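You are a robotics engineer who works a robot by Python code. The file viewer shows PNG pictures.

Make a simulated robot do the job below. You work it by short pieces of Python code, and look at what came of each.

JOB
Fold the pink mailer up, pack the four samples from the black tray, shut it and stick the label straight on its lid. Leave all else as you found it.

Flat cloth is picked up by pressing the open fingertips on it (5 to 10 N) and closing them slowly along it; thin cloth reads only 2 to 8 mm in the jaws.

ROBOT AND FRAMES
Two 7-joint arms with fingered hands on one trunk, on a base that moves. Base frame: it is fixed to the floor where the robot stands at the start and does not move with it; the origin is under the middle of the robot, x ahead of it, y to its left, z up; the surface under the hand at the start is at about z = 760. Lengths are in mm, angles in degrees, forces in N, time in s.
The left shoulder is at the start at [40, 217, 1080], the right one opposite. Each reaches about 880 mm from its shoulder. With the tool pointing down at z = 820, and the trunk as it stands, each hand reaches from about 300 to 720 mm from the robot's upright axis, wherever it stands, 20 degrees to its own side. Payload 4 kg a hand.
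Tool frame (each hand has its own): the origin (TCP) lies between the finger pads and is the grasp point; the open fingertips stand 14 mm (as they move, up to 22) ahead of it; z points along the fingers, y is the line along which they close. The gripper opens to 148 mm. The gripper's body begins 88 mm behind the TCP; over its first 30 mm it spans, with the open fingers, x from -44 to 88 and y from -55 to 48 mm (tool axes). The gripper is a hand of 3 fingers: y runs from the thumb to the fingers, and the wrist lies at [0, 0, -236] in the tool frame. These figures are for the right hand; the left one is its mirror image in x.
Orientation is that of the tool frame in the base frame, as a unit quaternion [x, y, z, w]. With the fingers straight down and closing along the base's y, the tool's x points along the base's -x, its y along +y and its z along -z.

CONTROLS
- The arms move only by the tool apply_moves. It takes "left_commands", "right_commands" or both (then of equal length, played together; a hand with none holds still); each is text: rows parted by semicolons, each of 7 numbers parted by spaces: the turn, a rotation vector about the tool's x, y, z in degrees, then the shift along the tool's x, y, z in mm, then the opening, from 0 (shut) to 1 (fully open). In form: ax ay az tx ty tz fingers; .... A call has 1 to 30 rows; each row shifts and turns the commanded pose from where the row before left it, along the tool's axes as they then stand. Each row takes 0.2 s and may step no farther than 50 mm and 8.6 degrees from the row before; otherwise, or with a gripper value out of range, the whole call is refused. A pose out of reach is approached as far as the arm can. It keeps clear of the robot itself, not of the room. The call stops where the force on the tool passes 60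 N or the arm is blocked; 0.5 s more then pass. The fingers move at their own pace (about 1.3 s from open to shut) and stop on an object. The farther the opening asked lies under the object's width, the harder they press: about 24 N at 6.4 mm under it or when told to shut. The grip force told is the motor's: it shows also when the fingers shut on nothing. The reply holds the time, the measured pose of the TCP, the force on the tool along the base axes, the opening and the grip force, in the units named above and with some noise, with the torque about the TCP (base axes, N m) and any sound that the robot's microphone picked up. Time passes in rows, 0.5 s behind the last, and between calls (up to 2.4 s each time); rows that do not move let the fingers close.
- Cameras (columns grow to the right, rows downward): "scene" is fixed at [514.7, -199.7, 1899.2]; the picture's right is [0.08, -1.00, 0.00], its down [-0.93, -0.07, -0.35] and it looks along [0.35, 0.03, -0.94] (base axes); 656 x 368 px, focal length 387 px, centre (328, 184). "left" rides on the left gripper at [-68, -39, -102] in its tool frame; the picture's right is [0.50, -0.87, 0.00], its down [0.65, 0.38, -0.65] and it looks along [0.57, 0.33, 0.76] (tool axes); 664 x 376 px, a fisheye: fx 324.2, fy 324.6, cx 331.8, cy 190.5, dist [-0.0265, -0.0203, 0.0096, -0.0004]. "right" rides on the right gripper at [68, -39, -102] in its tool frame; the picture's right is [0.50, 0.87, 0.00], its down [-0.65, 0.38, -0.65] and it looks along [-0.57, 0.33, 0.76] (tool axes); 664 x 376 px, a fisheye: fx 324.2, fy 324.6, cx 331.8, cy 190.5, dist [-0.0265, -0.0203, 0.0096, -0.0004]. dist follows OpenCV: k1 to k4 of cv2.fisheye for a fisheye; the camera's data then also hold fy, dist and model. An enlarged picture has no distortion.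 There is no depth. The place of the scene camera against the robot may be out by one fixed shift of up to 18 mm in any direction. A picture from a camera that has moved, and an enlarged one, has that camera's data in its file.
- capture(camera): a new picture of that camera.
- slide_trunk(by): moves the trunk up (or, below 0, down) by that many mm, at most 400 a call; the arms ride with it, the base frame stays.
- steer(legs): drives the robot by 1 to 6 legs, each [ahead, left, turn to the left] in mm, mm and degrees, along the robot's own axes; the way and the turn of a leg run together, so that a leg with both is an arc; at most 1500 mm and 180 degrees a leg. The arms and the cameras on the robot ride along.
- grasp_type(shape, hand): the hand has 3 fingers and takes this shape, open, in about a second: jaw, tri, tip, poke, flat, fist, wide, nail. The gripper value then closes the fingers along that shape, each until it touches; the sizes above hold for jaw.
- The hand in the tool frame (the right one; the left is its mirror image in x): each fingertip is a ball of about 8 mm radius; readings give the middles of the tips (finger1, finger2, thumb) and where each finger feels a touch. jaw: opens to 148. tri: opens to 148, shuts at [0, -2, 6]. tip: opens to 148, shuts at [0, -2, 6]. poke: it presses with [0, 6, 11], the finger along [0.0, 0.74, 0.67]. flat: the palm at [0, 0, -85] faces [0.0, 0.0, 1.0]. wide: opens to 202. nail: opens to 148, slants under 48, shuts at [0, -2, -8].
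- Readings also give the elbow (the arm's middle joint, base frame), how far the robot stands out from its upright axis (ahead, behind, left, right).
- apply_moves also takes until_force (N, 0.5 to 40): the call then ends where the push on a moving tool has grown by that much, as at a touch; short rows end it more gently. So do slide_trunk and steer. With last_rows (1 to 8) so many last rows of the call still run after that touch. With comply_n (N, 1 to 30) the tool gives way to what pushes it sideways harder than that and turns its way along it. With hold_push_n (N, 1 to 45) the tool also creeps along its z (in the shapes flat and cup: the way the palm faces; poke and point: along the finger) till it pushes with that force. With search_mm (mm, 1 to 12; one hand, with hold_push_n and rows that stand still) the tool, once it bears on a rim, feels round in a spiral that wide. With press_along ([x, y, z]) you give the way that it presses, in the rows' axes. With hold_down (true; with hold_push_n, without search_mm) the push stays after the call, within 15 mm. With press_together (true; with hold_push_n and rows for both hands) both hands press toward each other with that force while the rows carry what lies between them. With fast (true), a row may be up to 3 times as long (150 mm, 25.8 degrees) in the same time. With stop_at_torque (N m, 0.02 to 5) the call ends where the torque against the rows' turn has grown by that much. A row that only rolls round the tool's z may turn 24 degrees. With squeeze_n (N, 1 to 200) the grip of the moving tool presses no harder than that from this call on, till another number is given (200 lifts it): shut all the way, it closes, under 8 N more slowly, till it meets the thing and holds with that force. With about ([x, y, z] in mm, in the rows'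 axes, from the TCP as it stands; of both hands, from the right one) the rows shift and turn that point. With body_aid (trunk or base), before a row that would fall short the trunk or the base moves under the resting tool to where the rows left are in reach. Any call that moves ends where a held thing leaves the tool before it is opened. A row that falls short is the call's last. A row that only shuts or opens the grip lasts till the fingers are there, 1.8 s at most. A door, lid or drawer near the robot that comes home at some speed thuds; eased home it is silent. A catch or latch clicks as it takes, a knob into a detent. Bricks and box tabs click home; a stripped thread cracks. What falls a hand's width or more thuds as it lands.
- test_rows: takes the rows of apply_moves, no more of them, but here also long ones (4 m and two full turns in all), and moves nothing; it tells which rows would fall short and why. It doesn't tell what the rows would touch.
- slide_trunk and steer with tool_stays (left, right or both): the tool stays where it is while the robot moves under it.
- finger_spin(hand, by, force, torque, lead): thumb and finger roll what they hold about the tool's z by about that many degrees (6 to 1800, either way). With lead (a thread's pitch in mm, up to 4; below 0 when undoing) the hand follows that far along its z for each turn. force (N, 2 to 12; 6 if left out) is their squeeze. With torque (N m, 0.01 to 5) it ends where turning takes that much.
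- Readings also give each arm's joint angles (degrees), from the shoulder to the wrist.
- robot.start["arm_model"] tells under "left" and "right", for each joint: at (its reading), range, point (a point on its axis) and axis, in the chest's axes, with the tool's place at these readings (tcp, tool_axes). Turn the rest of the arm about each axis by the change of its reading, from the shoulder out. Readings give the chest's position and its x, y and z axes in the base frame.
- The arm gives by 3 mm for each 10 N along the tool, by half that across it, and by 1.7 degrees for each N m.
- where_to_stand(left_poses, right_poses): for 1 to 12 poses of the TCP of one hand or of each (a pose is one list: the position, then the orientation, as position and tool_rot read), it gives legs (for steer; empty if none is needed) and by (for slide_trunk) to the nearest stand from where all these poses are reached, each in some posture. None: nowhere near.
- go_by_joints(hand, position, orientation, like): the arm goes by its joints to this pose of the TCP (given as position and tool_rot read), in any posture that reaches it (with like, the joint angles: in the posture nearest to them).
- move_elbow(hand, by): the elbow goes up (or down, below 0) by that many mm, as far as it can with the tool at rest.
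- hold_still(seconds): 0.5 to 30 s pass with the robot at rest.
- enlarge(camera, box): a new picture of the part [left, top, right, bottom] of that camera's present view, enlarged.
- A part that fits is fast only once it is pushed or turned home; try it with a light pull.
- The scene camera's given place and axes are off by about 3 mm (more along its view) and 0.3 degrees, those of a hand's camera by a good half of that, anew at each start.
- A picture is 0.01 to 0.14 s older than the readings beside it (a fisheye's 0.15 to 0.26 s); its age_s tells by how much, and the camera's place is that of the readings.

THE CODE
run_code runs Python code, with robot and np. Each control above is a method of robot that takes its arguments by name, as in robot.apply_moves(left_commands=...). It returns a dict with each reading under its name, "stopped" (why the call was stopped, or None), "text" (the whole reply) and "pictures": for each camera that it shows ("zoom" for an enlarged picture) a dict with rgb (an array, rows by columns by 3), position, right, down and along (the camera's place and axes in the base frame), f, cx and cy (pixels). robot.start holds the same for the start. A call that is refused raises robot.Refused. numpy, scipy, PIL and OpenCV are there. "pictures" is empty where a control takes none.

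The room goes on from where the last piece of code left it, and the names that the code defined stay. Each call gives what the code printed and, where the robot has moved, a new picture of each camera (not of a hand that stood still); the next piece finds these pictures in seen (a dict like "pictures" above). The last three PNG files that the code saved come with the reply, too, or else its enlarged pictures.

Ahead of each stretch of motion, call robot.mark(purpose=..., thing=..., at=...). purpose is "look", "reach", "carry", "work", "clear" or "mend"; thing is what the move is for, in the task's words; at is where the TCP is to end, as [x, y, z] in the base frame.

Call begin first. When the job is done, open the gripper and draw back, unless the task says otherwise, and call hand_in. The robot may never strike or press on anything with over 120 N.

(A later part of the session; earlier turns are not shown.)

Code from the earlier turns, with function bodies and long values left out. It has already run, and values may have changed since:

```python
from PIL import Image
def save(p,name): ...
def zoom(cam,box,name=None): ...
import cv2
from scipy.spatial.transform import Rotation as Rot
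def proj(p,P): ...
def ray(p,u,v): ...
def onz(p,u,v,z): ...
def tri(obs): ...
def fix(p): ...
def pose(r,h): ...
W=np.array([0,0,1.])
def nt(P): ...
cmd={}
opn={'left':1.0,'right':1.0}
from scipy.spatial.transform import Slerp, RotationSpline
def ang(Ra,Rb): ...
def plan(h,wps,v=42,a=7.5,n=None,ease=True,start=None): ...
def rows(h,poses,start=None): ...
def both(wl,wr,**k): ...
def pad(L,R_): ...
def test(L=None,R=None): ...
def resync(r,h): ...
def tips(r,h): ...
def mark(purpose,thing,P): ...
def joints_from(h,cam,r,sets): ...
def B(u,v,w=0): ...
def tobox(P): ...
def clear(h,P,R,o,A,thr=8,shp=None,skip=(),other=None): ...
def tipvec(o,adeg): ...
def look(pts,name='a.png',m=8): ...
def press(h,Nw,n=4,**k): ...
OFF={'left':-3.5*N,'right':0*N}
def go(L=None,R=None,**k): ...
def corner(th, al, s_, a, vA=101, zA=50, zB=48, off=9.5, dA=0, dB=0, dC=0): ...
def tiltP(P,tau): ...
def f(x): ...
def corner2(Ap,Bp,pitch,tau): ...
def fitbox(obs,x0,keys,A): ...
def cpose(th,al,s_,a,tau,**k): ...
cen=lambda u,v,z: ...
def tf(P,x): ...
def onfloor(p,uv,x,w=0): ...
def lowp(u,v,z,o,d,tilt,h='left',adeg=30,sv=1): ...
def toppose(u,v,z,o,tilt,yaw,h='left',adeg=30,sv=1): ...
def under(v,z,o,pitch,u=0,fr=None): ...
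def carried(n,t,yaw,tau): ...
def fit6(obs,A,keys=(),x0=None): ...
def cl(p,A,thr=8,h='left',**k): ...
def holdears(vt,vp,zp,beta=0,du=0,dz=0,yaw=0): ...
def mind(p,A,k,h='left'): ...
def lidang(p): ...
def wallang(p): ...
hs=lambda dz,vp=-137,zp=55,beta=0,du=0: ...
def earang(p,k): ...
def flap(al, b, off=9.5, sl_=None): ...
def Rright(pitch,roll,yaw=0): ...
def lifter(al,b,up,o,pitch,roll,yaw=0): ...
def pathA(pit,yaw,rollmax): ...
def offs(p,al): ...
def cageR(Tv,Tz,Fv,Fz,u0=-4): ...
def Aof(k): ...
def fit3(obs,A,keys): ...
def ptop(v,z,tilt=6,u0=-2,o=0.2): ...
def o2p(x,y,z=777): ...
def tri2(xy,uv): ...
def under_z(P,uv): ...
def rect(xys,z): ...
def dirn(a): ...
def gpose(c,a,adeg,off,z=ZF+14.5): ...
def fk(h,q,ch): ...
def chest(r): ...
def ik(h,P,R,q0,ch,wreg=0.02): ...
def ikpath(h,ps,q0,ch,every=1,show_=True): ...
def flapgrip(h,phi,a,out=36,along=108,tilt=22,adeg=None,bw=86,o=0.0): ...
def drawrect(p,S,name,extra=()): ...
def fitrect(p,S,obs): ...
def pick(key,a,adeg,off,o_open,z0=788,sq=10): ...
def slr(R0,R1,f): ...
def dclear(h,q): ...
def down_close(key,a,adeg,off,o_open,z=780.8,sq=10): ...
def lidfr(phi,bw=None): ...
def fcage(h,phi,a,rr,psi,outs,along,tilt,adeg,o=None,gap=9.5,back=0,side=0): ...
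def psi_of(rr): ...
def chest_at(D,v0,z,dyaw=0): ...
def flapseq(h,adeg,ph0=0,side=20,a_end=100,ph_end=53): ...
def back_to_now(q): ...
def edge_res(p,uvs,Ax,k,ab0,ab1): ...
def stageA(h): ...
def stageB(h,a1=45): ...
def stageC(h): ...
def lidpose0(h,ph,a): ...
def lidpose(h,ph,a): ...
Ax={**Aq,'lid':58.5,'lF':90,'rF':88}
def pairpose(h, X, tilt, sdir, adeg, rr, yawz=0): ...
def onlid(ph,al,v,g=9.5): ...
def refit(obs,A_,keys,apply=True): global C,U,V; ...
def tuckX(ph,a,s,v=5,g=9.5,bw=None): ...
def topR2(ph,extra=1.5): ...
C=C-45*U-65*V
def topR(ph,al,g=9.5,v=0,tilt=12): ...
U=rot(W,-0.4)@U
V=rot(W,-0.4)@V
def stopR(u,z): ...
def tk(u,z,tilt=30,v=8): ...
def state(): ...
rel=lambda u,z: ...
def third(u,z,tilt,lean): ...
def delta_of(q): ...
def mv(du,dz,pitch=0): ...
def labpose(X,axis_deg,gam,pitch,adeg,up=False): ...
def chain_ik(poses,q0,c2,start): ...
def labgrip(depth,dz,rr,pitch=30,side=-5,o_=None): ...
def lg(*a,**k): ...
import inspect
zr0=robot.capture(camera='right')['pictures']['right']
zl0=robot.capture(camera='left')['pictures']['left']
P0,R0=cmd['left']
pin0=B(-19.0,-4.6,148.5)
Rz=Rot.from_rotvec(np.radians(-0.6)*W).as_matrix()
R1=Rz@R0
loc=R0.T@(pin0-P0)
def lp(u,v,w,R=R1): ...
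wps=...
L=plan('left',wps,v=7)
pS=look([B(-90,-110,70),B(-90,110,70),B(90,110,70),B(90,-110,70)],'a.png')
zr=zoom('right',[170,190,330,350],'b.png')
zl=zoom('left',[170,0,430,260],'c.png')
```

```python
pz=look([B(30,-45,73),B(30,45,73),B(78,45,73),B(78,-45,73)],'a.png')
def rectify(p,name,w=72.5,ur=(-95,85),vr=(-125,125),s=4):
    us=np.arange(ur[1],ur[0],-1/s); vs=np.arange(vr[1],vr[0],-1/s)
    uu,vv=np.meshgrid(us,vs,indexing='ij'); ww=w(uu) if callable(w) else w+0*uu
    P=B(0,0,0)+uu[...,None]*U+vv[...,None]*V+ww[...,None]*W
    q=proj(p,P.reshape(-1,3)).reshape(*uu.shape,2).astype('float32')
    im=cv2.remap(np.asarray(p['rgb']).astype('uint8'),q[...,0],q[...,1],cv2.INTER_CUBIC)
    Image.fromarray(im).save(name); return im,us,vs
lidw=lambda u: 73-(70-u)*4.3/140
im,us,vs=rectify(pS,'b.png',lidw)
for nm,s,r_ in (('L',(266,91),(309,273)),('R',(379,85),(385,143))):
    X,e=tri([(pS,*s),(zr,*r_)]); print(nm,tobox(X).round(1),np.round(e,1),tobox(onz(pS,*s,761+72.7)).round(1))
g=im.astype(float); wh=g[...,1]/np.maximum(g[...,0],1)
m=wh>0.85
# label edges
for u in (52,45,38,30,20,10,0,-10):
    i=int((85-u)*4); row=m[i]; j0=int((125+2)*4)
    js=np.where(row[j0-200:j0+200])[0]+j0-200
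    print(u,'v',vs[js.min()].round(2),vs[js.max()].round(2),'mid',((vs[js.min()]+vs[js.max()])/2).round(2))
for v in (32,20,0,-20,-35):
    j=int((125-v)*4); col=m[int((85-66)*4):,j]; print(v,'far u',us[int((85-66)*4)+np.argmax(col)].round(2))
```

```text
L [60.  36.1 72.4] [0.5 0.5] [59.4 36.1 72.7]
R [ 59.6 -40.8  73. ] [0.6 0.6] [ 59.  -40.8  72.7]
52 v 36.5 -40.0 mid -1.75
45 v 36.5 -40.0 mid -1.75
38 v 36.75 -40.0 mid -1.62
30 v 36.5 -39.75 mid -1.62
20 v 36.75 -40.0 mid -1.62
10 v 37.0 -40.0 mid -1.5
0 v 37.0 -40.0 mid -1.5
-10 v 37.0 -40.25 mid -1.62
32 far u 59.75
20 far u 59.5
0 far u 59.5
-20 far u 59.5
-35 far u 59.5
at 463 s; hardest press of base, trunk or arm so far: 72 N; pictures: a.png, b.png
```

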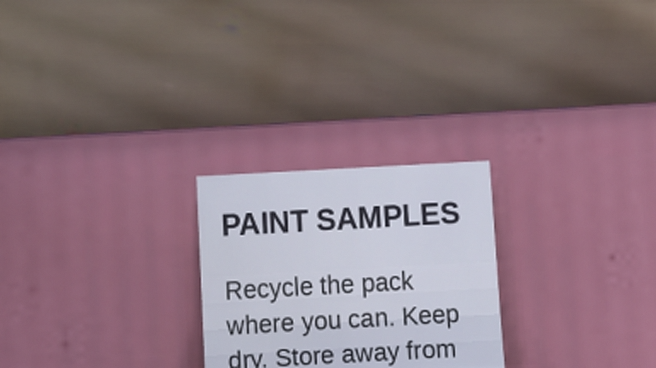

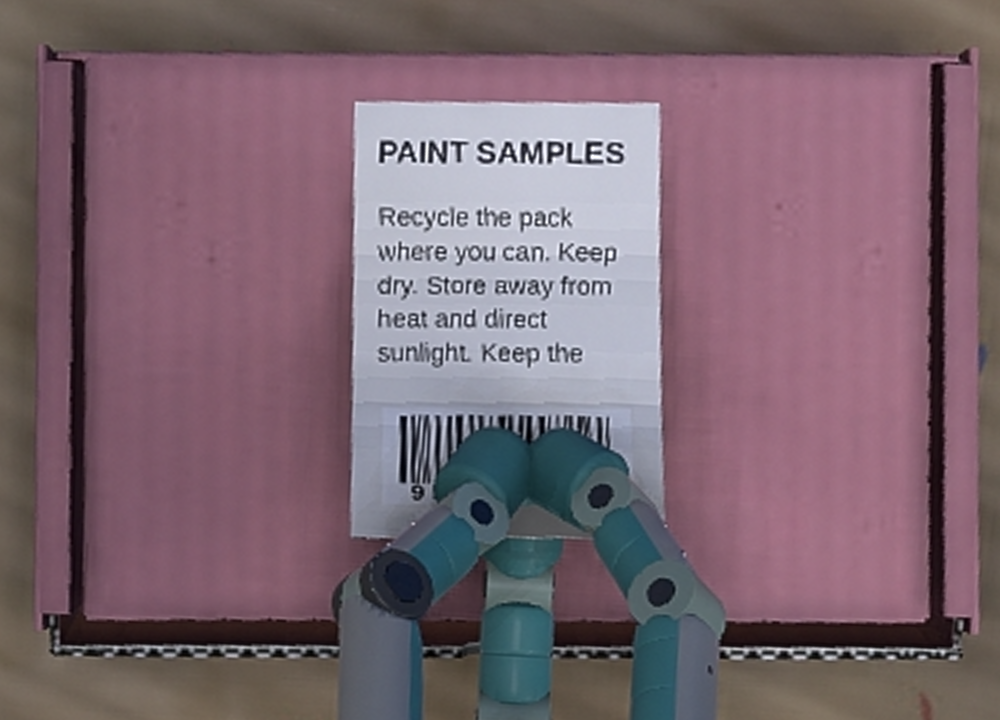

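```python
print(OFF)
Xp=B(40,-1.8,72.2+10.5)
Pp,Rp,op=pairpose('right',Xp,12,1,270,25)
print(tobox(cmd['right'][0]).round(1),tobox(Pp).round(1),op,ang(cmd['right'][1],Rp))
wr=[(Pp+V*-75+W*62+U*4,Rp,op+0.04),(Pp+V*-12+W*30,Rp,op),(Pp+W*7,Rp,op)]
R_=plan('right',wr,v=36)
L_=plan('left',[(cmd['left'][0]-2.5*U,None,0)],n=len(R_))
test(L_,R_)
for p in R_: print(tobox(p[0]).round(0),round(p[2],2))
```

```text
{'left': array([-2.45,  0.52, -0.  ]), 'right': array([ 0., -0.,  0.])}
[  35.4 -228.5  189. ] [51.  -1.8 91.2] 0.22972972972972974 4.062391790135413
test 9 every row is in reach
left fingertips at the last pose, as now bent (base frame): [[503.0, -235.0, 850.0], [510.0, -241.0, 861.0], [510.0, -230.0, 860.0]]
right fingertips at the last pose, as now bent (base frame): [[581.0, -257.0, 850.0], [572.0, -189.0, 850.0], [634.0, -215.0, 862.0]]
[  38. -211.  187.] 0.41
[  42. -179.  182.] 0.37
[  46. -148.  175.] 0.33
[  50. -118.  167.] 0.3
[ 54. -88. 157.] 0.28
[ 55. -59. 147.] 0.26
[ 52. -28. 133.] 0.23
[ 51.  -8. 112.] 0.23
[51. -2. 98.] 0.23
at 463 s; hardest press of base, trunk or arm so far: 72 N; pictures: scene
```

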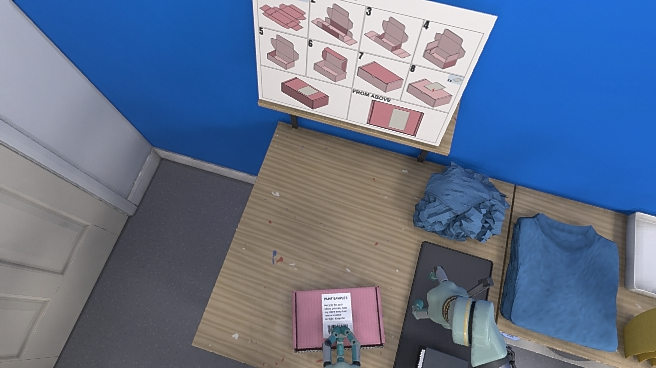

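```python
mark('reach','label',wr[-1][0])
r=go(L=L_,R=R_)
print([tobox(t).round(1) for t in tips(r,'right')])
pS=look([B(-90,-110,70),B(-90,110,70),B(90,110,70),B(90,-110,70)],'a.png')
zr=zoom('right',[200,20,460,280],'b.png')
```

```text
t 465.0 stopped: None
  left P [ 503.2 -234.6  860.3] nt [ 540.98 -124.85  860.3 ] F(n,t,w) [-0.29 -0.06 -0.6 ] tq [-0.01  0.01  0.02] w 0.1 g 5.6 q [ 115.  -10. -112.  111. -162.  117.  152.]
     err [-1.91  0.56 -1.9 ] [-0.35  0.64 -0.13]
  right P [ 594.  -222.   860.5] nt [627.18 -93.65 860.5 ] F(n,t,w) [ 0.26 -0.25  0.5 ] tq [-0.04 -0.02 -0.02] w 39.0 g 0.0 q [ 118.   13. -119.   77.  -90.   81.   23.]
     err [-1.41 -2.02  1.33] [-0.1   0.03  0.18]
  >> left_touch: [[-3.3, 1.3, 4.9], -, -]
  >> left joints allow a turn about the tool's z of: [90.0, -20.0]
  >> right joints allow a turn about the tool's z of: [150.0, -190.0]
  >> hardest press of base, trunk or arm so far: 72 N
  >> stops so far: 2, the hardest at 61 N
[array([ 37.1, -26.6,  90.3]), array([36.5, 19.5, 90.9]), array([ 76.7,  -4. , 100. ])]
at 465 s; hardest press of base, trunk or arm so far: 72 N; pictures: scene, right, a.png, b.png
```

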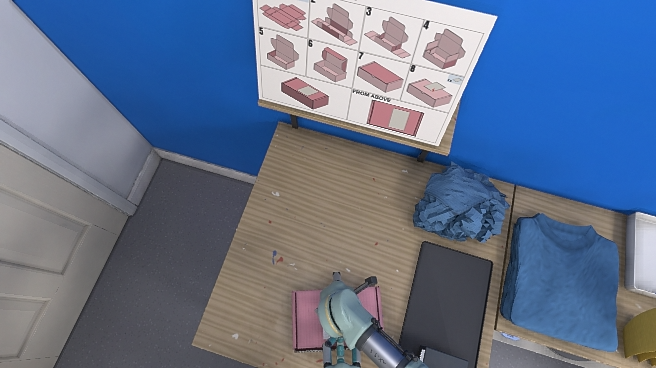

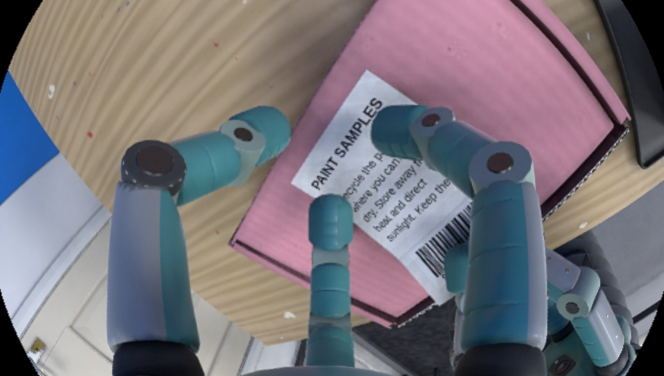

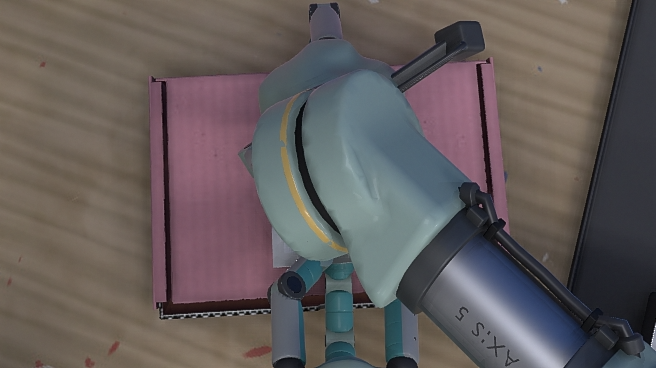

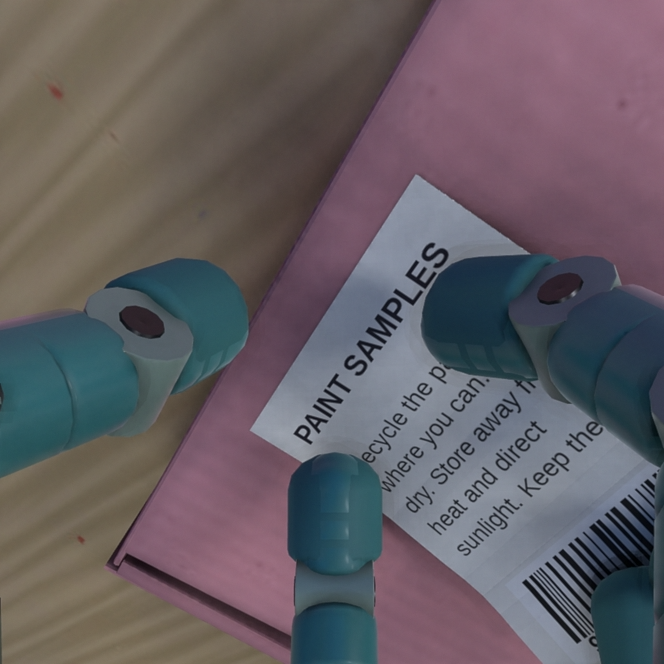

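```python
a_=tobox(onz(zr,416,174,761+72.7)); b_=tobox(onz(zr,250,430,761+72.7))
print(a_.round(1),b_.round(1),np.degrees(np.arctan2(a_[0]-b_[0],b_[1]-a_[1])))
for q in ((435,0),(350,148),(262,302),(190,432),(135,520)): print(tobox(onz(zr,*q,761+72.5)).round(1))
im,us,vs=rectify(seen['right'],'b.png',lidw)
```

```text
[ 58.2 -37.7  72.7] [58.4 34.7 72.7] -0.16031249761940544
[ 71.  -62.1  72.5]
[ 71.2 -34.8  72.5]
[71.2  2.7 72.5]
[70.8 45.2 72.5]
[72.  83.8 72.5]
at 465 s; hardest press of base, trunk or arm so far: 72 N; pictures: b.png
```

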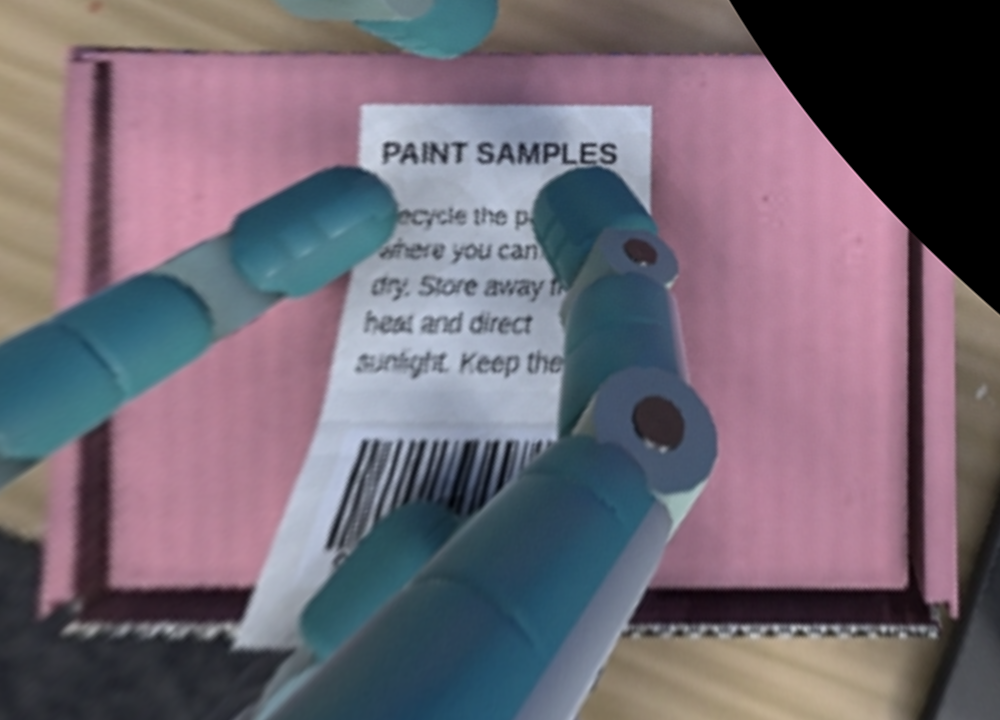

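```python
Pt=Pp+U*2+V*1.5-W*5
mark('work','label',Pt+W*4)
r=go(R=plan('right',[(Pp+U*2+V*1.5+W*2,Rp,op),(Pt,Rp,op)],v=3,ease=False),until_force=3)
resync(r,'right')
r=press('right',8,n=5)
print([tobox(t).round(1) for t in tips(r,'right')])
zr=zoom('right',[200,20,460,280],'b.png'); zl=zoom('left',[170,0,430,260],'c.png')
```

```text
t 466.9 stopped: stopped in row 5 (right hand): the force on the tool changed by as much as was asked; the commanded pose now lies on the row's line, as far along as the tool got
  right P [ 595.7 -218.6  850.4] nt [628.13 -89.97 850.4 ] F(n,t,w) [-0.55  0.19  3.3 ] tq [-0.03  0.08  0.01] w 37.3 g 0.2 q [ 117.   12. -119.   77.  -90.   80.   24.]
     err [-1.49 -0.38  3.23] [-0.02  0.12  0.19]
  >> left_touch: [[-3.4, 1.7, 5.1], -, -]
  >> right_touch: [[20.3, 16.6, 15.5], [-19.3, 17.4, 15.5], -]
  >> right joints allow a turn about the tool's z of: [150.0, -190.0]
  >> hardest press of base, trunk or arm so far: 72 N
  >> stops so far: 2, the hardest at 61 N
  >> stopped in row 5 (right hand): the force on the tool changed by as much as was asked; the commanded pose now lies on the row's line, as far along as the tool got
t 468.5 stopped: None
  right P [ 595.4 -218.8  848. ] nt [627.88 -90.23 848.  ] F(n,t,w) [-0.8  -0.58  7.8 ] tq [-0.02  0.12  0.01] w 38.8 g 0.0 q [ 116.   13. -119.   77.  -90.   80.   24.]
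     err [-0.48 -0.17 -1.42] [0. 0. 0.]
  >> left_mean force: [0.61, -0.1, -0.24]
  >> left_touch: [[-3.9, 1.8, 4.4], -, -]
  >> right_mean force: [-1.28, -0.18, 6.68]
  >> right_still pressing with: 8
  >> right_touch: [[19.9, 16.1, 13.8], [-19.9, 16.8, 13.5], -]
  >> right joints allow a turn about the tool's z of: [150.0, -190.0]
  >> hardest press of base, trunk or arm so far: 72 N
  >> stops so far: 2, the hardest at 61 N
[array([ 39.6, -24.4,  79.5]), array([39., 22., 80.]), array([78.5, -1. , 87.4])]
at 468 s; hardest press of base, trunk or arm so far: 72 N; pictures: scene, right, b.png, c.png
```

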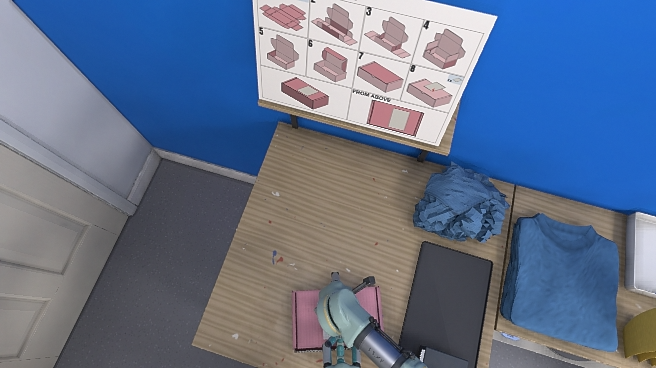

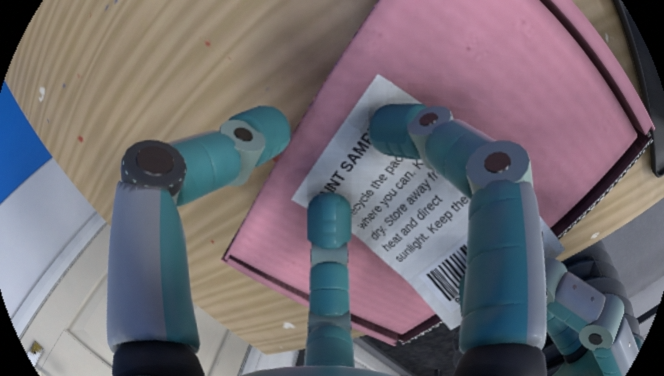

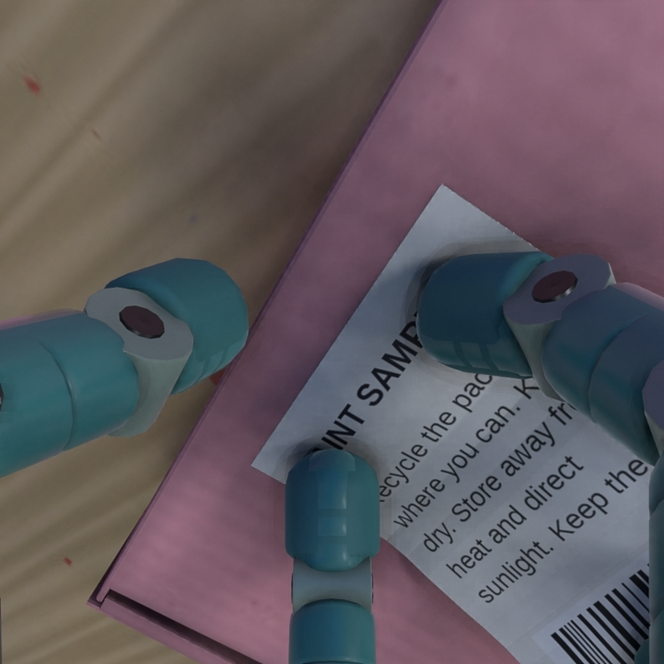

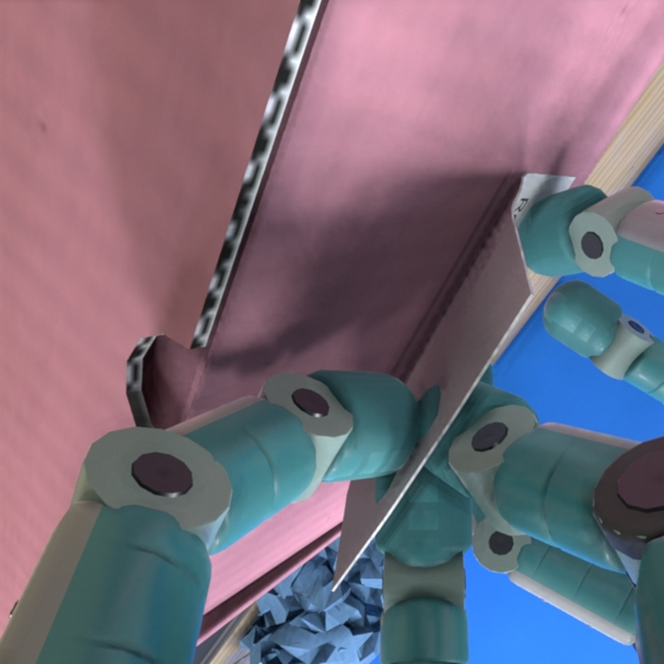

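```python
P0,R0=cmd['left']
wl1=[(P0+W*8-U*1,R0,0.12)]
Rk=Rot.from_rotvec(np.radians(-10)*W).as_matrix()@R0
wl2=[(P0+W*9-U*18,R0,0.12),(P0+W*13-U*48,R0,0.13),(P0+W*38-U*68+V*55,R0,0.35),(P0+W*75-U*70+V*210,Rk,0.7)]
La=plan('left',wl1,v=3,ease=False); Lb=plan('left',wl2,v=30,start=La[-1])
test(La+Lb,None)
for p in La+Lb: print(tobox(p[0]).round(0),round(p[2],2),cl(p,Ax,thr=6))
```

```text
test 14 left hand would fall short: row 11, 12, 13, 14 (row 11: joint 4 at its end (1 is at the shoulder); short by 18.0 mm and 1.0 degrees; the last pose is in reach with the trunk moved by -150.0 mm; with body_aid the robot looks for a place from which the rows are in reach)
left fingertips at the last pose, as now bent (base frame): [[407.0, -36.0, 925.0], [413.0, -43.0, 935.0], [414.0, -32.0, 934.0]]
[-41.  -5. 104.] 0.04 ['fw:f150.2 1', 'lid:f150.2 5', 'tuck:f150.2 5']
[-41.  -5. 107.] 0.08 ['fw:f150.2 3']
[-42.  -5. 109.] 0.12 ['fw:f150.2 4']
[-56.  -5. 110.] 0.12 []
[-85.  -5. 113.] 0.13 []
[-99.   6. 121.] 0.18 []
[-106.   35.  134.] 0.3 []
[-110.   61.  143.] 0.38 []
[-112.   86.  151.] 0.46 []
[-114.  111.  158.] 0.52 []
[-115.  138.  165.] 0.58 []
[-114.  165.  170.] 0.64 []
[-112.  193.  175.] 0.68 []
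[-111.  205.  176.] 0.7 []
at 468 s; hardest press of base, trunk or arm so far: 72 N; pictures: scene
```

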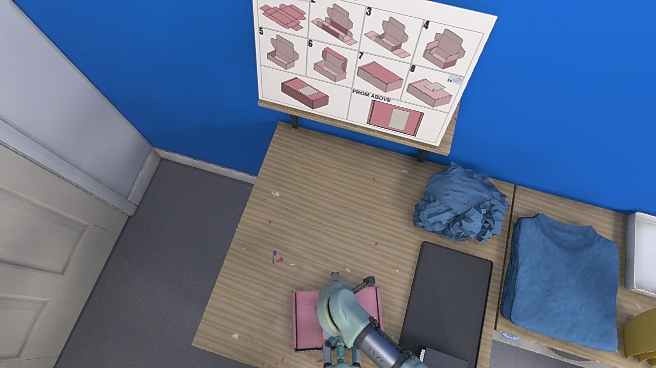

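```python
Rk=Rot.from_rotvec(np.radians(8)*V).as_matrix()@R0
wl2=[(P0+W*9-U*18,R0,0.12),(P0+W*13-U*48,R0,0.13),(P0+W*36-U*58+V*55,R0,0.35),(P0+W*75-U*5+V*230,Rk,0.7)]
Lb=plan('left',wl2,v=30,start=La[-1])
L2,R2=pad(La+Lb,None); tx=robot.test_rows(left_commands=rows('left',L2))['text']; print(tx)
print([cl(p,Ax,thr=6) for p in Lb])
if 'every row is in reach' in tx:
    mark('clear','label',wl2[-1][0])
    r=go(L=La+Lb)
    zr=zoom('right',[250,60,570,376],'b.png')
    pS=look([B(-90,-110,70),B(-90,110,70),B(90,110,70),B(90,-110,70)],'a.png')
```

```text
every row is in reach
left fingertips at the last pose, as now bent (base frame): [[467.0, -8.0, 924.0], [475.0, -13.0, 934.0], [475.0, -2.0, 933.0]]
[[], [], [], [], [], [], [], [], [], [], []]
t 472.6 stopped: None
  left P [468.2  -5.  932. ] nt [459.01  92.45 932.  ] F(n,t,w) [ 1.36 -0.63  0.8 ] tq [ 0.02 -0.02 -0.02] w 104.7 g 0.0 q [ 125.   33. -107.  142. -152.  112.  140.]
     err [-1.06  2.92 -5.2 ] [-0.28  0.65 -0.17]
  >> left_touch: [[-46.1, 26.9, 7.6], -, -]
  >> right_still pressing with: 8
  >> right_touch: [[21.6, 16.9, 15.1], [-20.9, 15.9, 14.7], -]
  >> left joints allow a turn about the tool's z of: [350.0, -50.0]
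  >> hardest press of base, trunk or arm so far: 72 N
  >> stops so far: 2, the hardest at 61 N
at 473 s; hardest press of base, trunk or arm so far: 72 N; pictures: scene, left, b.png, a.png
```

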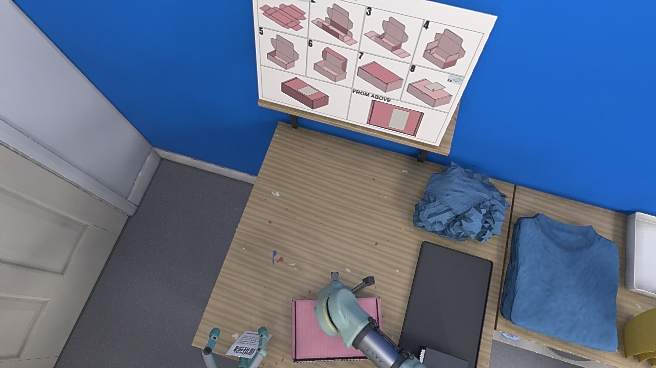

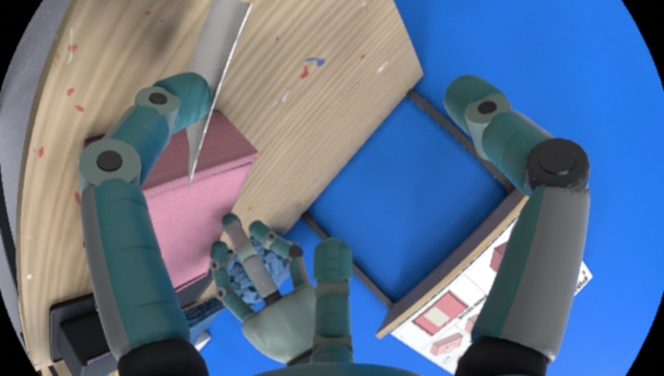

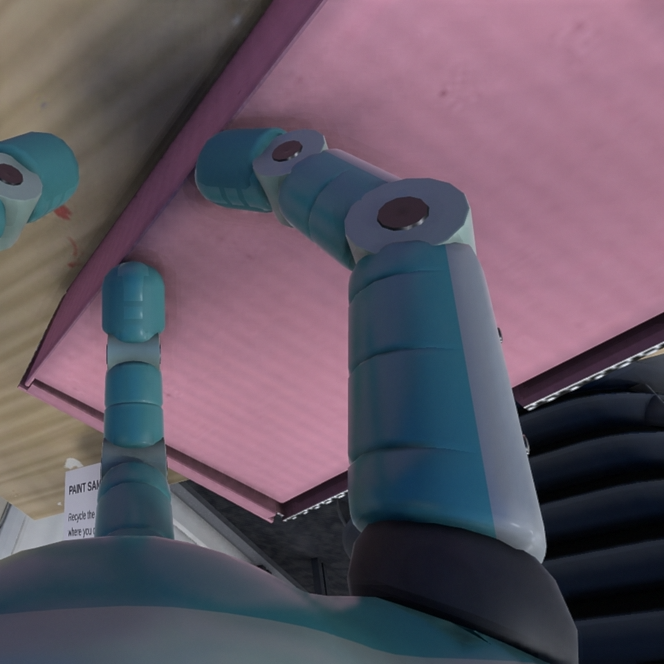

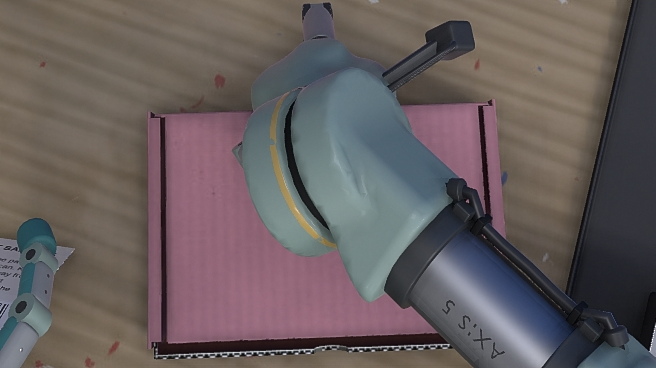

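```python
print(r['text'])
p1=fix(zoom('scene',[190,315,284,368],'a.png'))
p2=zoom('left',[110,0,310,200],'b.png')
p3=zoom('scene',[380,55,480,135],'c.png')
```

```text
clock: 472.6
left_position: [468.2, -5.0, 932.0]
left_tool_rot: [0.88, -0.196, 0.411, -0.137]
left_ft_force: [1.2, -0.9, 0.8]
left_torque: [0.02, -0.02, -0.02]
left_width: 104.7
left_grip_force: 0.0
left_shape: jaw
left_fingertips: [[-52.7, 30.6, 5.8], [50.5, 28.9, 5.9], [0.8, -58.2, 6.2]]
left_touch: [[-46.1, 26.9, 7.6], -, -]
left_joint angles: [125.4, 32.6, -106.6, 142.2, -152.3, 111.8, 140.1]
left_elbow: [314.3, 241.4, 1166.5]
right_position: [596.3, -217.9, 849.4]
right_tool_rot: [0.75, -0.654, 0.069, -0.077]
right_ft_force: [-1.6, -2.2, 7.9]
right_still pressing with: 8
right_torque: [-0.12, 0.13, -0.02]
right_width: 38.2
right_grip_force: 0.1
right_shape: jaw
right_fingertips: [[24.6, 14.4, 5.9], [-24.5, 13.0, 5.5], [0.5, -26.9, 5.2]]
right_touch: [[21.6, 16.9, 15.1], [-20.9, 15.9, 14.7], -]
right_joint angles: [116.6, 12.4, -119.3, 76.5, -90.3, 80.0, 23.5]
right_elbow: [348.1, -420.2, 1134.5]
left joints allow a turn about the tool's z of: [350.0, -50.0]
trunk travel left (down, up): [-156.0, 350.0]
robot x, y, heading: [-9.3, -137.6, -2.2]
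stands out: [666.0, 276.0, 460.0, 347.0]
chest position: [-4.7, -138.0, 985.3]
chest axes: [[0.9993, -0.0374, -0.0034], [0.0374, 0.9993, -0.0004], [0.0034, 0.0003, 1.0]]
hardest press of base, trunk or arm so far: 72 N
stops so far: 2, the hardest at 61 N
at 473 s; hardest press of base, trunk or arm so far: 72 N; pictures: a.png, b.png, c.png
```

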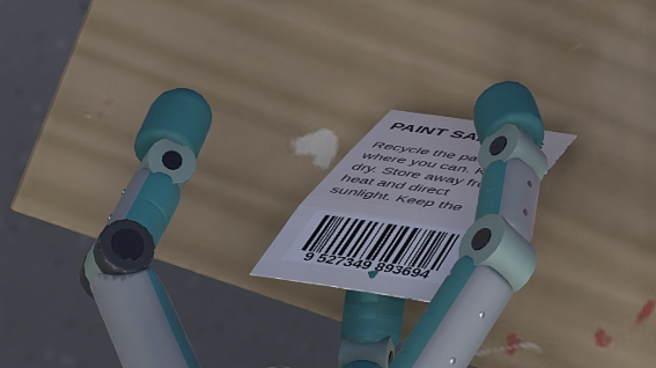

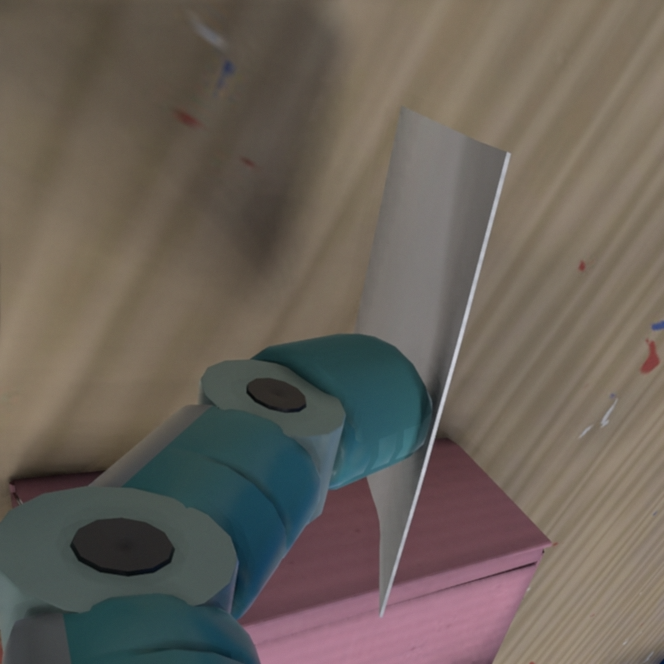

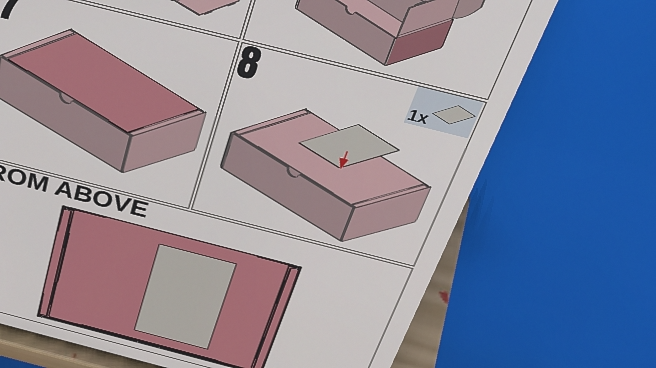

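```python
Pl,Rl=pose(r,'left'); print(Pl,tobox(Pl).round(1))
tl=lambda X:(Rl.T@(X-Pl))
E1,e1=tri([(p1,249,275),(p2,508,153)]); E2,e2=tri([(p1,431,302),(p2,383,617)])
print('end corners',tobox(E1).round(1),tobox(E2).round(1),np.linalg.norm(E1-E2).round(1),np.round(e1,1),np.round(e2,1))
K1,e1=tri([(p1,297,207),(p2,402,107)]); print('kink L',tobox(K1).round(1),np.round(e1,1),np.linalg.norm(K1-E1).round(1))
tp=[np.array(t) for t in tips(r,'left')]; print('tips',[tobox(t).round(1) for t in tp])
ex=(E2-E1)/np.linalg.norm(E2-E1); ey=K1-E1; ey-=ex*(ey@ex); ey/=np.linalg.norm(ey); ez=np.cross(ex,ey)
print('tab axes (box frame)',[np.round([a@U,a@V,a@W],3) for a in (ex,ey,ez)])
T=Pl+Rl@np.array([-46.1,26.9,7.6])
print('finger1 centre in tab frame',np.round([(tp[0]-E1)@a for a in (ex,ey,ez)],1),'touch',np.round([(T-E1)@a for a in (ex,ey,ez)],1))
print('tab axes (tool)',[np.round(Rl.T@a,3) for a in (ex,ey,ez)])
p4=zoom('left',[165,75,245,155],'a.png'); p5=fix(zoom('scene',[225,335,265,361],'b.png'))
pS=look([B(-120,-125,70),B(-120,125,70),B(60,125,70),B(60,-125,70)],'c.png')
```

```text
[468.2  -5.  932. ] [-46.2 228.3 171. ]
end corners [-71.6 273.1 121.8] [-85.1 205.5 140.1] 71.3 [0.2 0.2] [2.8 2.8]
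kink L [-53.8 264.1  78.1] [4. 4.] 48.1
tips [array([-79.7, 230.3, 119.8]), array([-25.5, 176.9, 189.5]), array([-20.6, 277. , 191.1])]
tab axes (box frame) [array([-0.19, -0.95,  0.26]), array([ 0.35, -0.31, -0.89]), array([ 0.92, -0.08,  0.39])]
finger1 centre in tab frame [41.6 12.2 -4.9] touch [42.1 10.2  2.6]
tab axes (tool) [array([ 0.58,  0.77, -0.28]), array([-0.25,  0.49,  0.83]), array([ 0.78, -0.41,  0.47])]
at 473 s; hardest press of base, trunk or arm so far: 72 N; pictures: a.png, b.png, c.png
```

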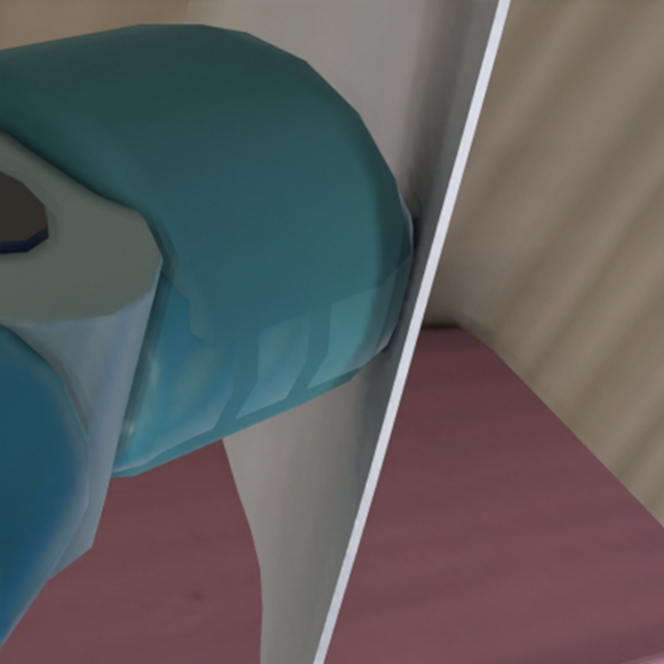

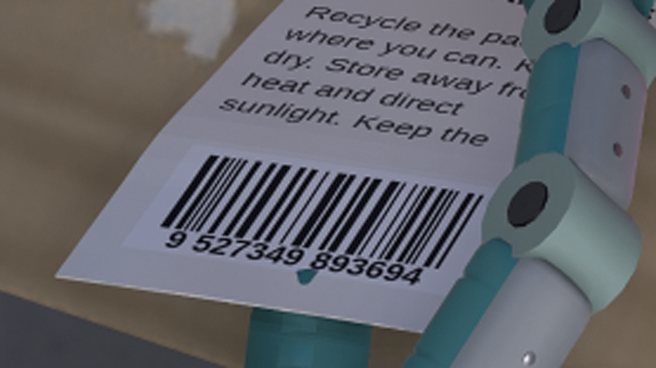

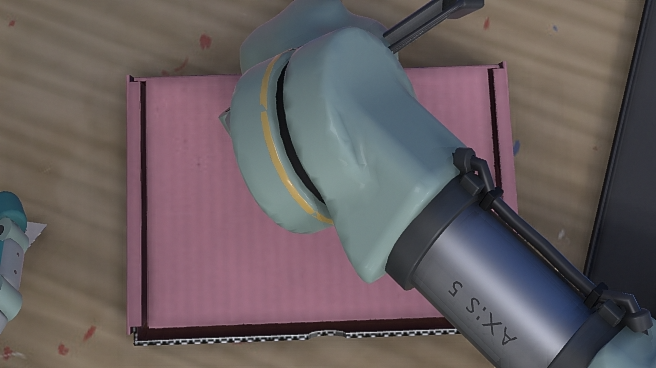

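```python
from scipy.optimize import least_squares
X,e=tri([(p1,393,110),(p2,402,107)]); print('far L',tobox(X).round(1),np.round(e,1),np.linalg.norm(X-E1).round(1))
Bm=np.stack([U,V,W],1)
def labpts(x):
    O=B(*x[:3]); R=Bm@Rot.from_euler('ZYX',x[3:6],degrees=True).as_matrix()   # x along label toward title, y to left, z printed side
    pts={}; P=O.copy(); a=0
    for i,nm in enumerate('EKMF'):
        pts[nm+'L']=P+38*R[:,1]; pts[nm+'R']=P-38*R[:,1]
        if i in(1,2): a+=np.radians(x[5+i])
        P=P+38*(R[:,0]*np.cos(a)-R[:,2]*np.sin(a))
    return pts,O,R
obs=[(p1,'EL',249,275),(p1,'KL',297,207),(p1,'FL',393,110),(p1,'FR',577,135),(p2,'EL',508,153),(p2,'ER',383,617),(p2,'FL',402,107)]
def resl(x):
    pts,O,R=labpts(x); o=[]
    for p,k,u,v in obs:
        a,d=ray(p,u,v); o+=list(np.cross(pts[k]-a,d))
    a,d=ray(p1,431,302); n=np.cross(d,R[:,1]); o.append((O-a)@n/np.linalg.norm(n))
    return np.r_[o,x[6:]*0.02]
s=least_squares(resl,[-78,235,128,-10,45,-10,10,5]); print(s.x.round(1),np.abs(s.fun).max().round(1))
pts,O,Rt=labpts(s.x)
for k,v in pts.items(): print(k,tobox(v).round(1))
print('finger1 centre in tab frame',(Rt.T@(tp[0]-O)).round(1),'touch',(Rt.T@(T-O)).round(1))
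print('tab normal in tool',(Rl.T@Rt[:,2]).round(2),'along',(Rl.T@Rt[:,0]).round(2),'touch dir',((np.array([-46.1,26.9,7.6])-[-52.7,30.6,5.8])/7.8).round(2))
print('tool axes in box',(Bm.T@Rl).round(2))
a,d=ray(p5,306,276); t=((O-a)@Rt[:,2])/(d@Rt[:,2]); print('green spot in tab frame',(Rt.T@(a+t*d-O)).round(1))
```

```text
far L [-19.4 244.2  25.3] [0.9 0.9] 113.5
[-78.2 236.6 129.6 -25.8  53.3 -19.2   7.3   1.7] 0.9
EL [-71.6 273.3 122.1]
ER [-84.7 199.9 137.1]
KL [-51.1 263.4  91.7]
KR [-64.3 190.1 106.7]
ML [-34.8 253.8  58.7]
MR [-48.  180.4  73.7]
FL [-19.5 244.2  25.3]
FR [-32.6 170.8  40.3]
finger1 centre in tab frame [ 8.7 -4.4 -6.6] touch [ 8.3 -4.7  1.2]
tab normal in tool [ 0.82 -0.49  0.29] along [-0.12  0.35  0.93] touch dir [ 0.85 -0.47  0.23]
tool axes in box [[ 0.52 -0.35  0.78]
 [-0.53 -0.85 -0.03]
 [ 0.67 -0.4  -0.62]]
green spot in tab frame [ 9.6 -3.9 -0. ]
at 473 s; hardest press of base, trunk or arm so far: 72 N; pictures: none, as the robot has not moved
```

```python
im,us,vs=rectify(pS,'a.png',lambda u:72+0*u,ur=(-120,60))
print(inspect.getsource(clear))
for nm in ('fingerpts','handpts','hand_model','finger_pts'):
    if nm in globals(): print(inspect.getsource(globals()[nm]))
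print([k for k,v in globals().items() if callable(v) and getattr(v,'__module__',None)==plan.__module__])
```

```text
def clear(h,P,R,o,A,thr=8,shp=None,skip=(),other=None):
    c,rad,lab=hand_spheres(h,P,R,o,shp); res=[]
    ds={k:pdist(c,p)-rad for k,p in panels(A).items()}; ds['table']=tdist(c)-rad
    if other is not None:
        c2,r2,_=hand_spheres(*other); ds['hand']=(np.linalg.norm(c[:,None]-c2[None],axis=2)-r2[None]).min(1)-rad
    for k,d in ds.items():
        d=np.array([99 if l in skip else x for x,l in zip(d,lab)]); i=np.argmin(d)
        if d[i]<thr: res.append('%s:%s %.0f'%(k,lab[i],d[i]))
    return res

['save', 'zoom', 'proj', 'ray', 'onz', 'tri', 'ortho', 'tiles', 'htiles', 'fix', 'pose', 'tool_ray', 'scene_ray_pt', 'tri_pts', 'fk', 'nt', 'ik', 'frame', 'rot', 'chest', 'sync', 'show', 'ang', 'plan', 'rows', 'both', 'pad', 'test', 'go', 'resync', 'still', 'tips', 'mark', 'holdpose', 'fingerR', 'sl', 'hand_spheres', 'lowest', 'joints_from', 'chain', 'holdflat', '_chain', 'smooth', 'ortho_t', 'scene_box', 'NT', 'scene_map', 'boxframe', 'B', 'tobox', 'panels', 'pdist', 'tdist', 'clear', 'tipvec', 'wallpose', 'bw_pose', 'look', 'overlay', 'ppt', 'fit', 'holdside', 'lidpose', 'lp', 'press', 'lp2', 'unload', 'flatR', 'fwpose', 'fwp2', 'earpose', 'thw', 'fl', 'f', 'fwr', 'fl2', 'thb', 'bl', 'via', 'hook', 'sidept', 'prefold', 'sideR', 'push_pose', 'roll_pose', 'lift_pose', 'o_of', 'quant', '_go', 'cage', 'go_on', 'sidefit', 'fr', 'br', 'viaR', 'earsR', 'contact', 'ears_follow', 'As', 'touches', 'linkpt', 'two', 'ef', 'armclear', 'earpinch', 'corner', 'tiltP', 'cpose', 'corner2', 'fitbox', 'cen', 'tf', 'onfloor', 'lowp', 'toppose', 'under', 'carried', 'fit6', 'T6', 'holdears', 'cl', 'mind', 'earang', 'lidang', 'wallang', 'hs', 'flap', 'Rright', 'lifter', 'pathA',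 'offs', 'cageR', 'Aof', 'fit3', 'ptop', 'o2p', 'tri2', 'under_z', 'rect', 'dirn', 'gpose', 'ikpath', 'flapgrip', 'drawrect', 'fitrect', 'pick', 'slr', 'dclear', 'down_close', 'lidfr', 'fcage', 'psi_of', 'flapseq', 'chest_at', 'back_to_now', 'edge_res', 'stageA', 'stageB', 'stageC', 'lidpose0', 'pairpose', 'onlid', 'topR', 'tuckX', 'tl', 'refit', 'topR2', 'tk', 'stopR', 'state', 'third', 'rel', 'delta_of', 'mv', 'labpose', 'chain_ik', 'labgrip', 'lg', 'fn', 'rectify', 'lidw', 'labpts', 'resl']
at 473 s; hardest press of base, trunk or arm so far: 72 N; pictures: a.png
```

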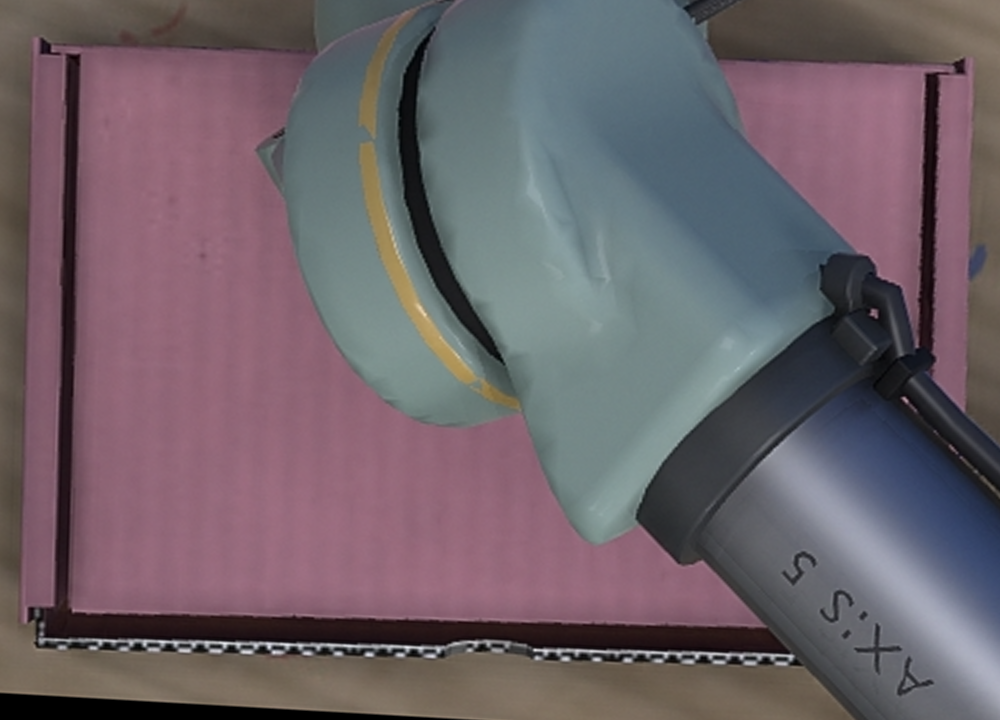

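```python
Cold,Uold,Vold=C.copy(),U.copy(),V.copy()
Cn=B(-25.9,1.0,1); Rz=Rot.from_rotvec(np.radians(-1.25)*W).as_matrix()
print(C,Cn,nt(Cn))
sc=fix(seen['scene']); print('table front edge',nt(onz(sc,192,345,760)).round(0),nt(onz(sc,254,367,760)).round(0))
```

```text
[ 544.66 -225.04  762.  ] [ 518.86 -227.53  762.  ] [ 554.82 -114.68  762.  ]
table front edge [402. 250. 760.] [398.  69. 760.]
at 473 s; hardest press of base, trunk or arm so far: 72 N; pictures: none, as the robot has not moved
```

```python
try:
    joints_from('left',seen['left'],r,[(150,[(158,98),(110,160),(276,141),(208,176)])])
except Exception as e: print('err',e)
p2b=zoom('left',[110,0,310,200],'b.png')
print(np.abs(p2b['rgb'].astype(float)-p2['rgb']).mean())
```

```text
left 150 (158, 98) r,z 69.2 -16.0
left 150 (110, 160) r,z 67.8 -48.9
left 150 (276, 141) r,z 26.6 -11.2
left 150 (208, 176) r,z 42.3 -39.9
6.269016578361639
at 473 s; hardest press of base, trunk or arm so far: 72 N; pictures: b.png
```

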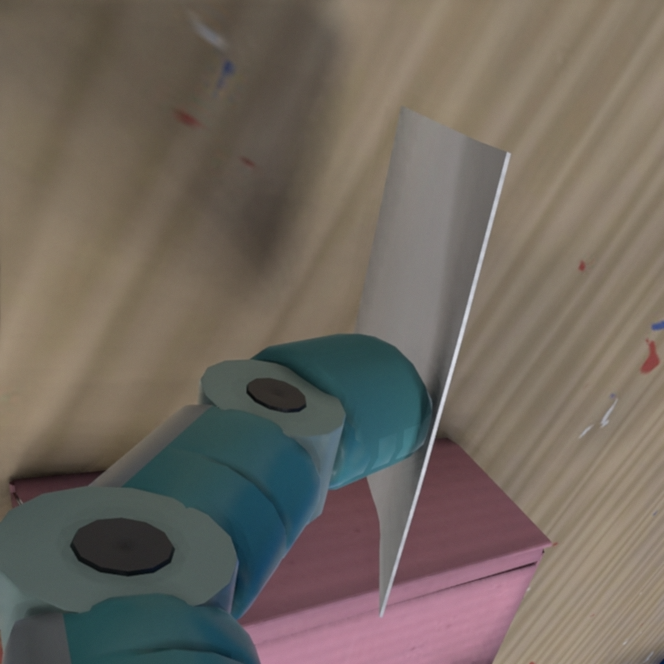

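```python
C=Cn.copy(); U=Rz@Uold; V=Rz@Vold; Bm=np.stack([U,V,W],1)
lidw=lambda u: 73-(70-u)*4.3/140
e1_=np.array([np.cos(np.radians(150)),np.sin(np.radians(150)),0]); hinge1=np.cross([0,0,1.],-e1_)
Rtt7=Rl.T@Rt
linkang=lambda o: np.interp(o,[0,.7],[47,20.6])
def Rtt(o,base=None,ob=.7): return Rot.from_rotvec(np.radians(linkang(o)-linkang(ob))*hinge1).as_matrix()@(Rtt7 if base is None else base)
def onfinger(Xc,pitch,o,Rrel=None,yaw=0,roll=0):
    Rrel=Rtt(o) if Rrel is None else Rrel
    Rtab=Bm@Rot.from_euler('ZYX',[yaw,pitch,roll],degrees=True).as_matrix(); R=Rtab@Rrel.T
    c=tipvec(o,150)+7.8*Rrel[:,2]
    return Xc-R@c+OFF['left'],R,o
ph=onfinger(B(-16.5,-4.5,165),40,0.3)
print('tool axes in box\n',(Bm.T@ph[1]).round(2),tobox(ph[0]).round(1),ang(cmd['left'][1],ph[1]))
P0,R0=cmd['left']
mid=slr(R0,ph[1],0.45) if False else Slerp([0,1],Rot.from_matrix([R0,ph[1]]))(0.45).as_matrix()
wl=[(P0+W*38-V*55+U*5,mid,0.5),ph]
Pr,Rr=cmd['right']
wr=[(Pr+W*22,Rr,opn['right']),(Pr+W*62-V*90,Rr,opn['right']),(Pr+W*85-V*200,Rr,0.3)]
L_,R_=both(wl,wr,v=22)
test(L_,R_)
for p in L_: print(tobox(p[0]).round(0),round(p[2],2))
```

```text
tool axes in box
 [[ 0.63 -0.15  0.76]
 [-0.5  -0.83  0.25]
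 [ 0.6  -0.54 -0.6 ]] [ -9.7  -5.7 186.3] 14.505869699224979
test 13 every row is in reach
left fingertips at the last pose, as now bent (base frame): [[475.0, -235.0, 893.0], [547.0, -278.0, 957.0], [517.0, -182.0, 973.0]]
right fingertips at the last pose, as now bent (base frame): [[610.0, -443.0, 923.0], [603.0, -395.0, 923.0], [645.0, -414.0, 931.0]]
[-24. 215. 185.] 0.65
[-22. 199. 200.] 0.59
[-21. 182. 211.] 0.53
[-19. 164. 214.] 0.49
[-18. 146. 214.] 0.46
[-17. 127. 214.] 0.42
[-15. 108. 213.] 0.39
[-14.  88. 211.] 0.36
[-13.  68. 208.] 0.34
[-12.  48. 204.] 0.32
[-11.  26. 198.] 0.31
[-10.   4. 190.] 0.3
[-10.  -6. 186.] 0.3
at 473 s; hardest press of base, trunk or arm so far: 72 N; pictures: scene
```

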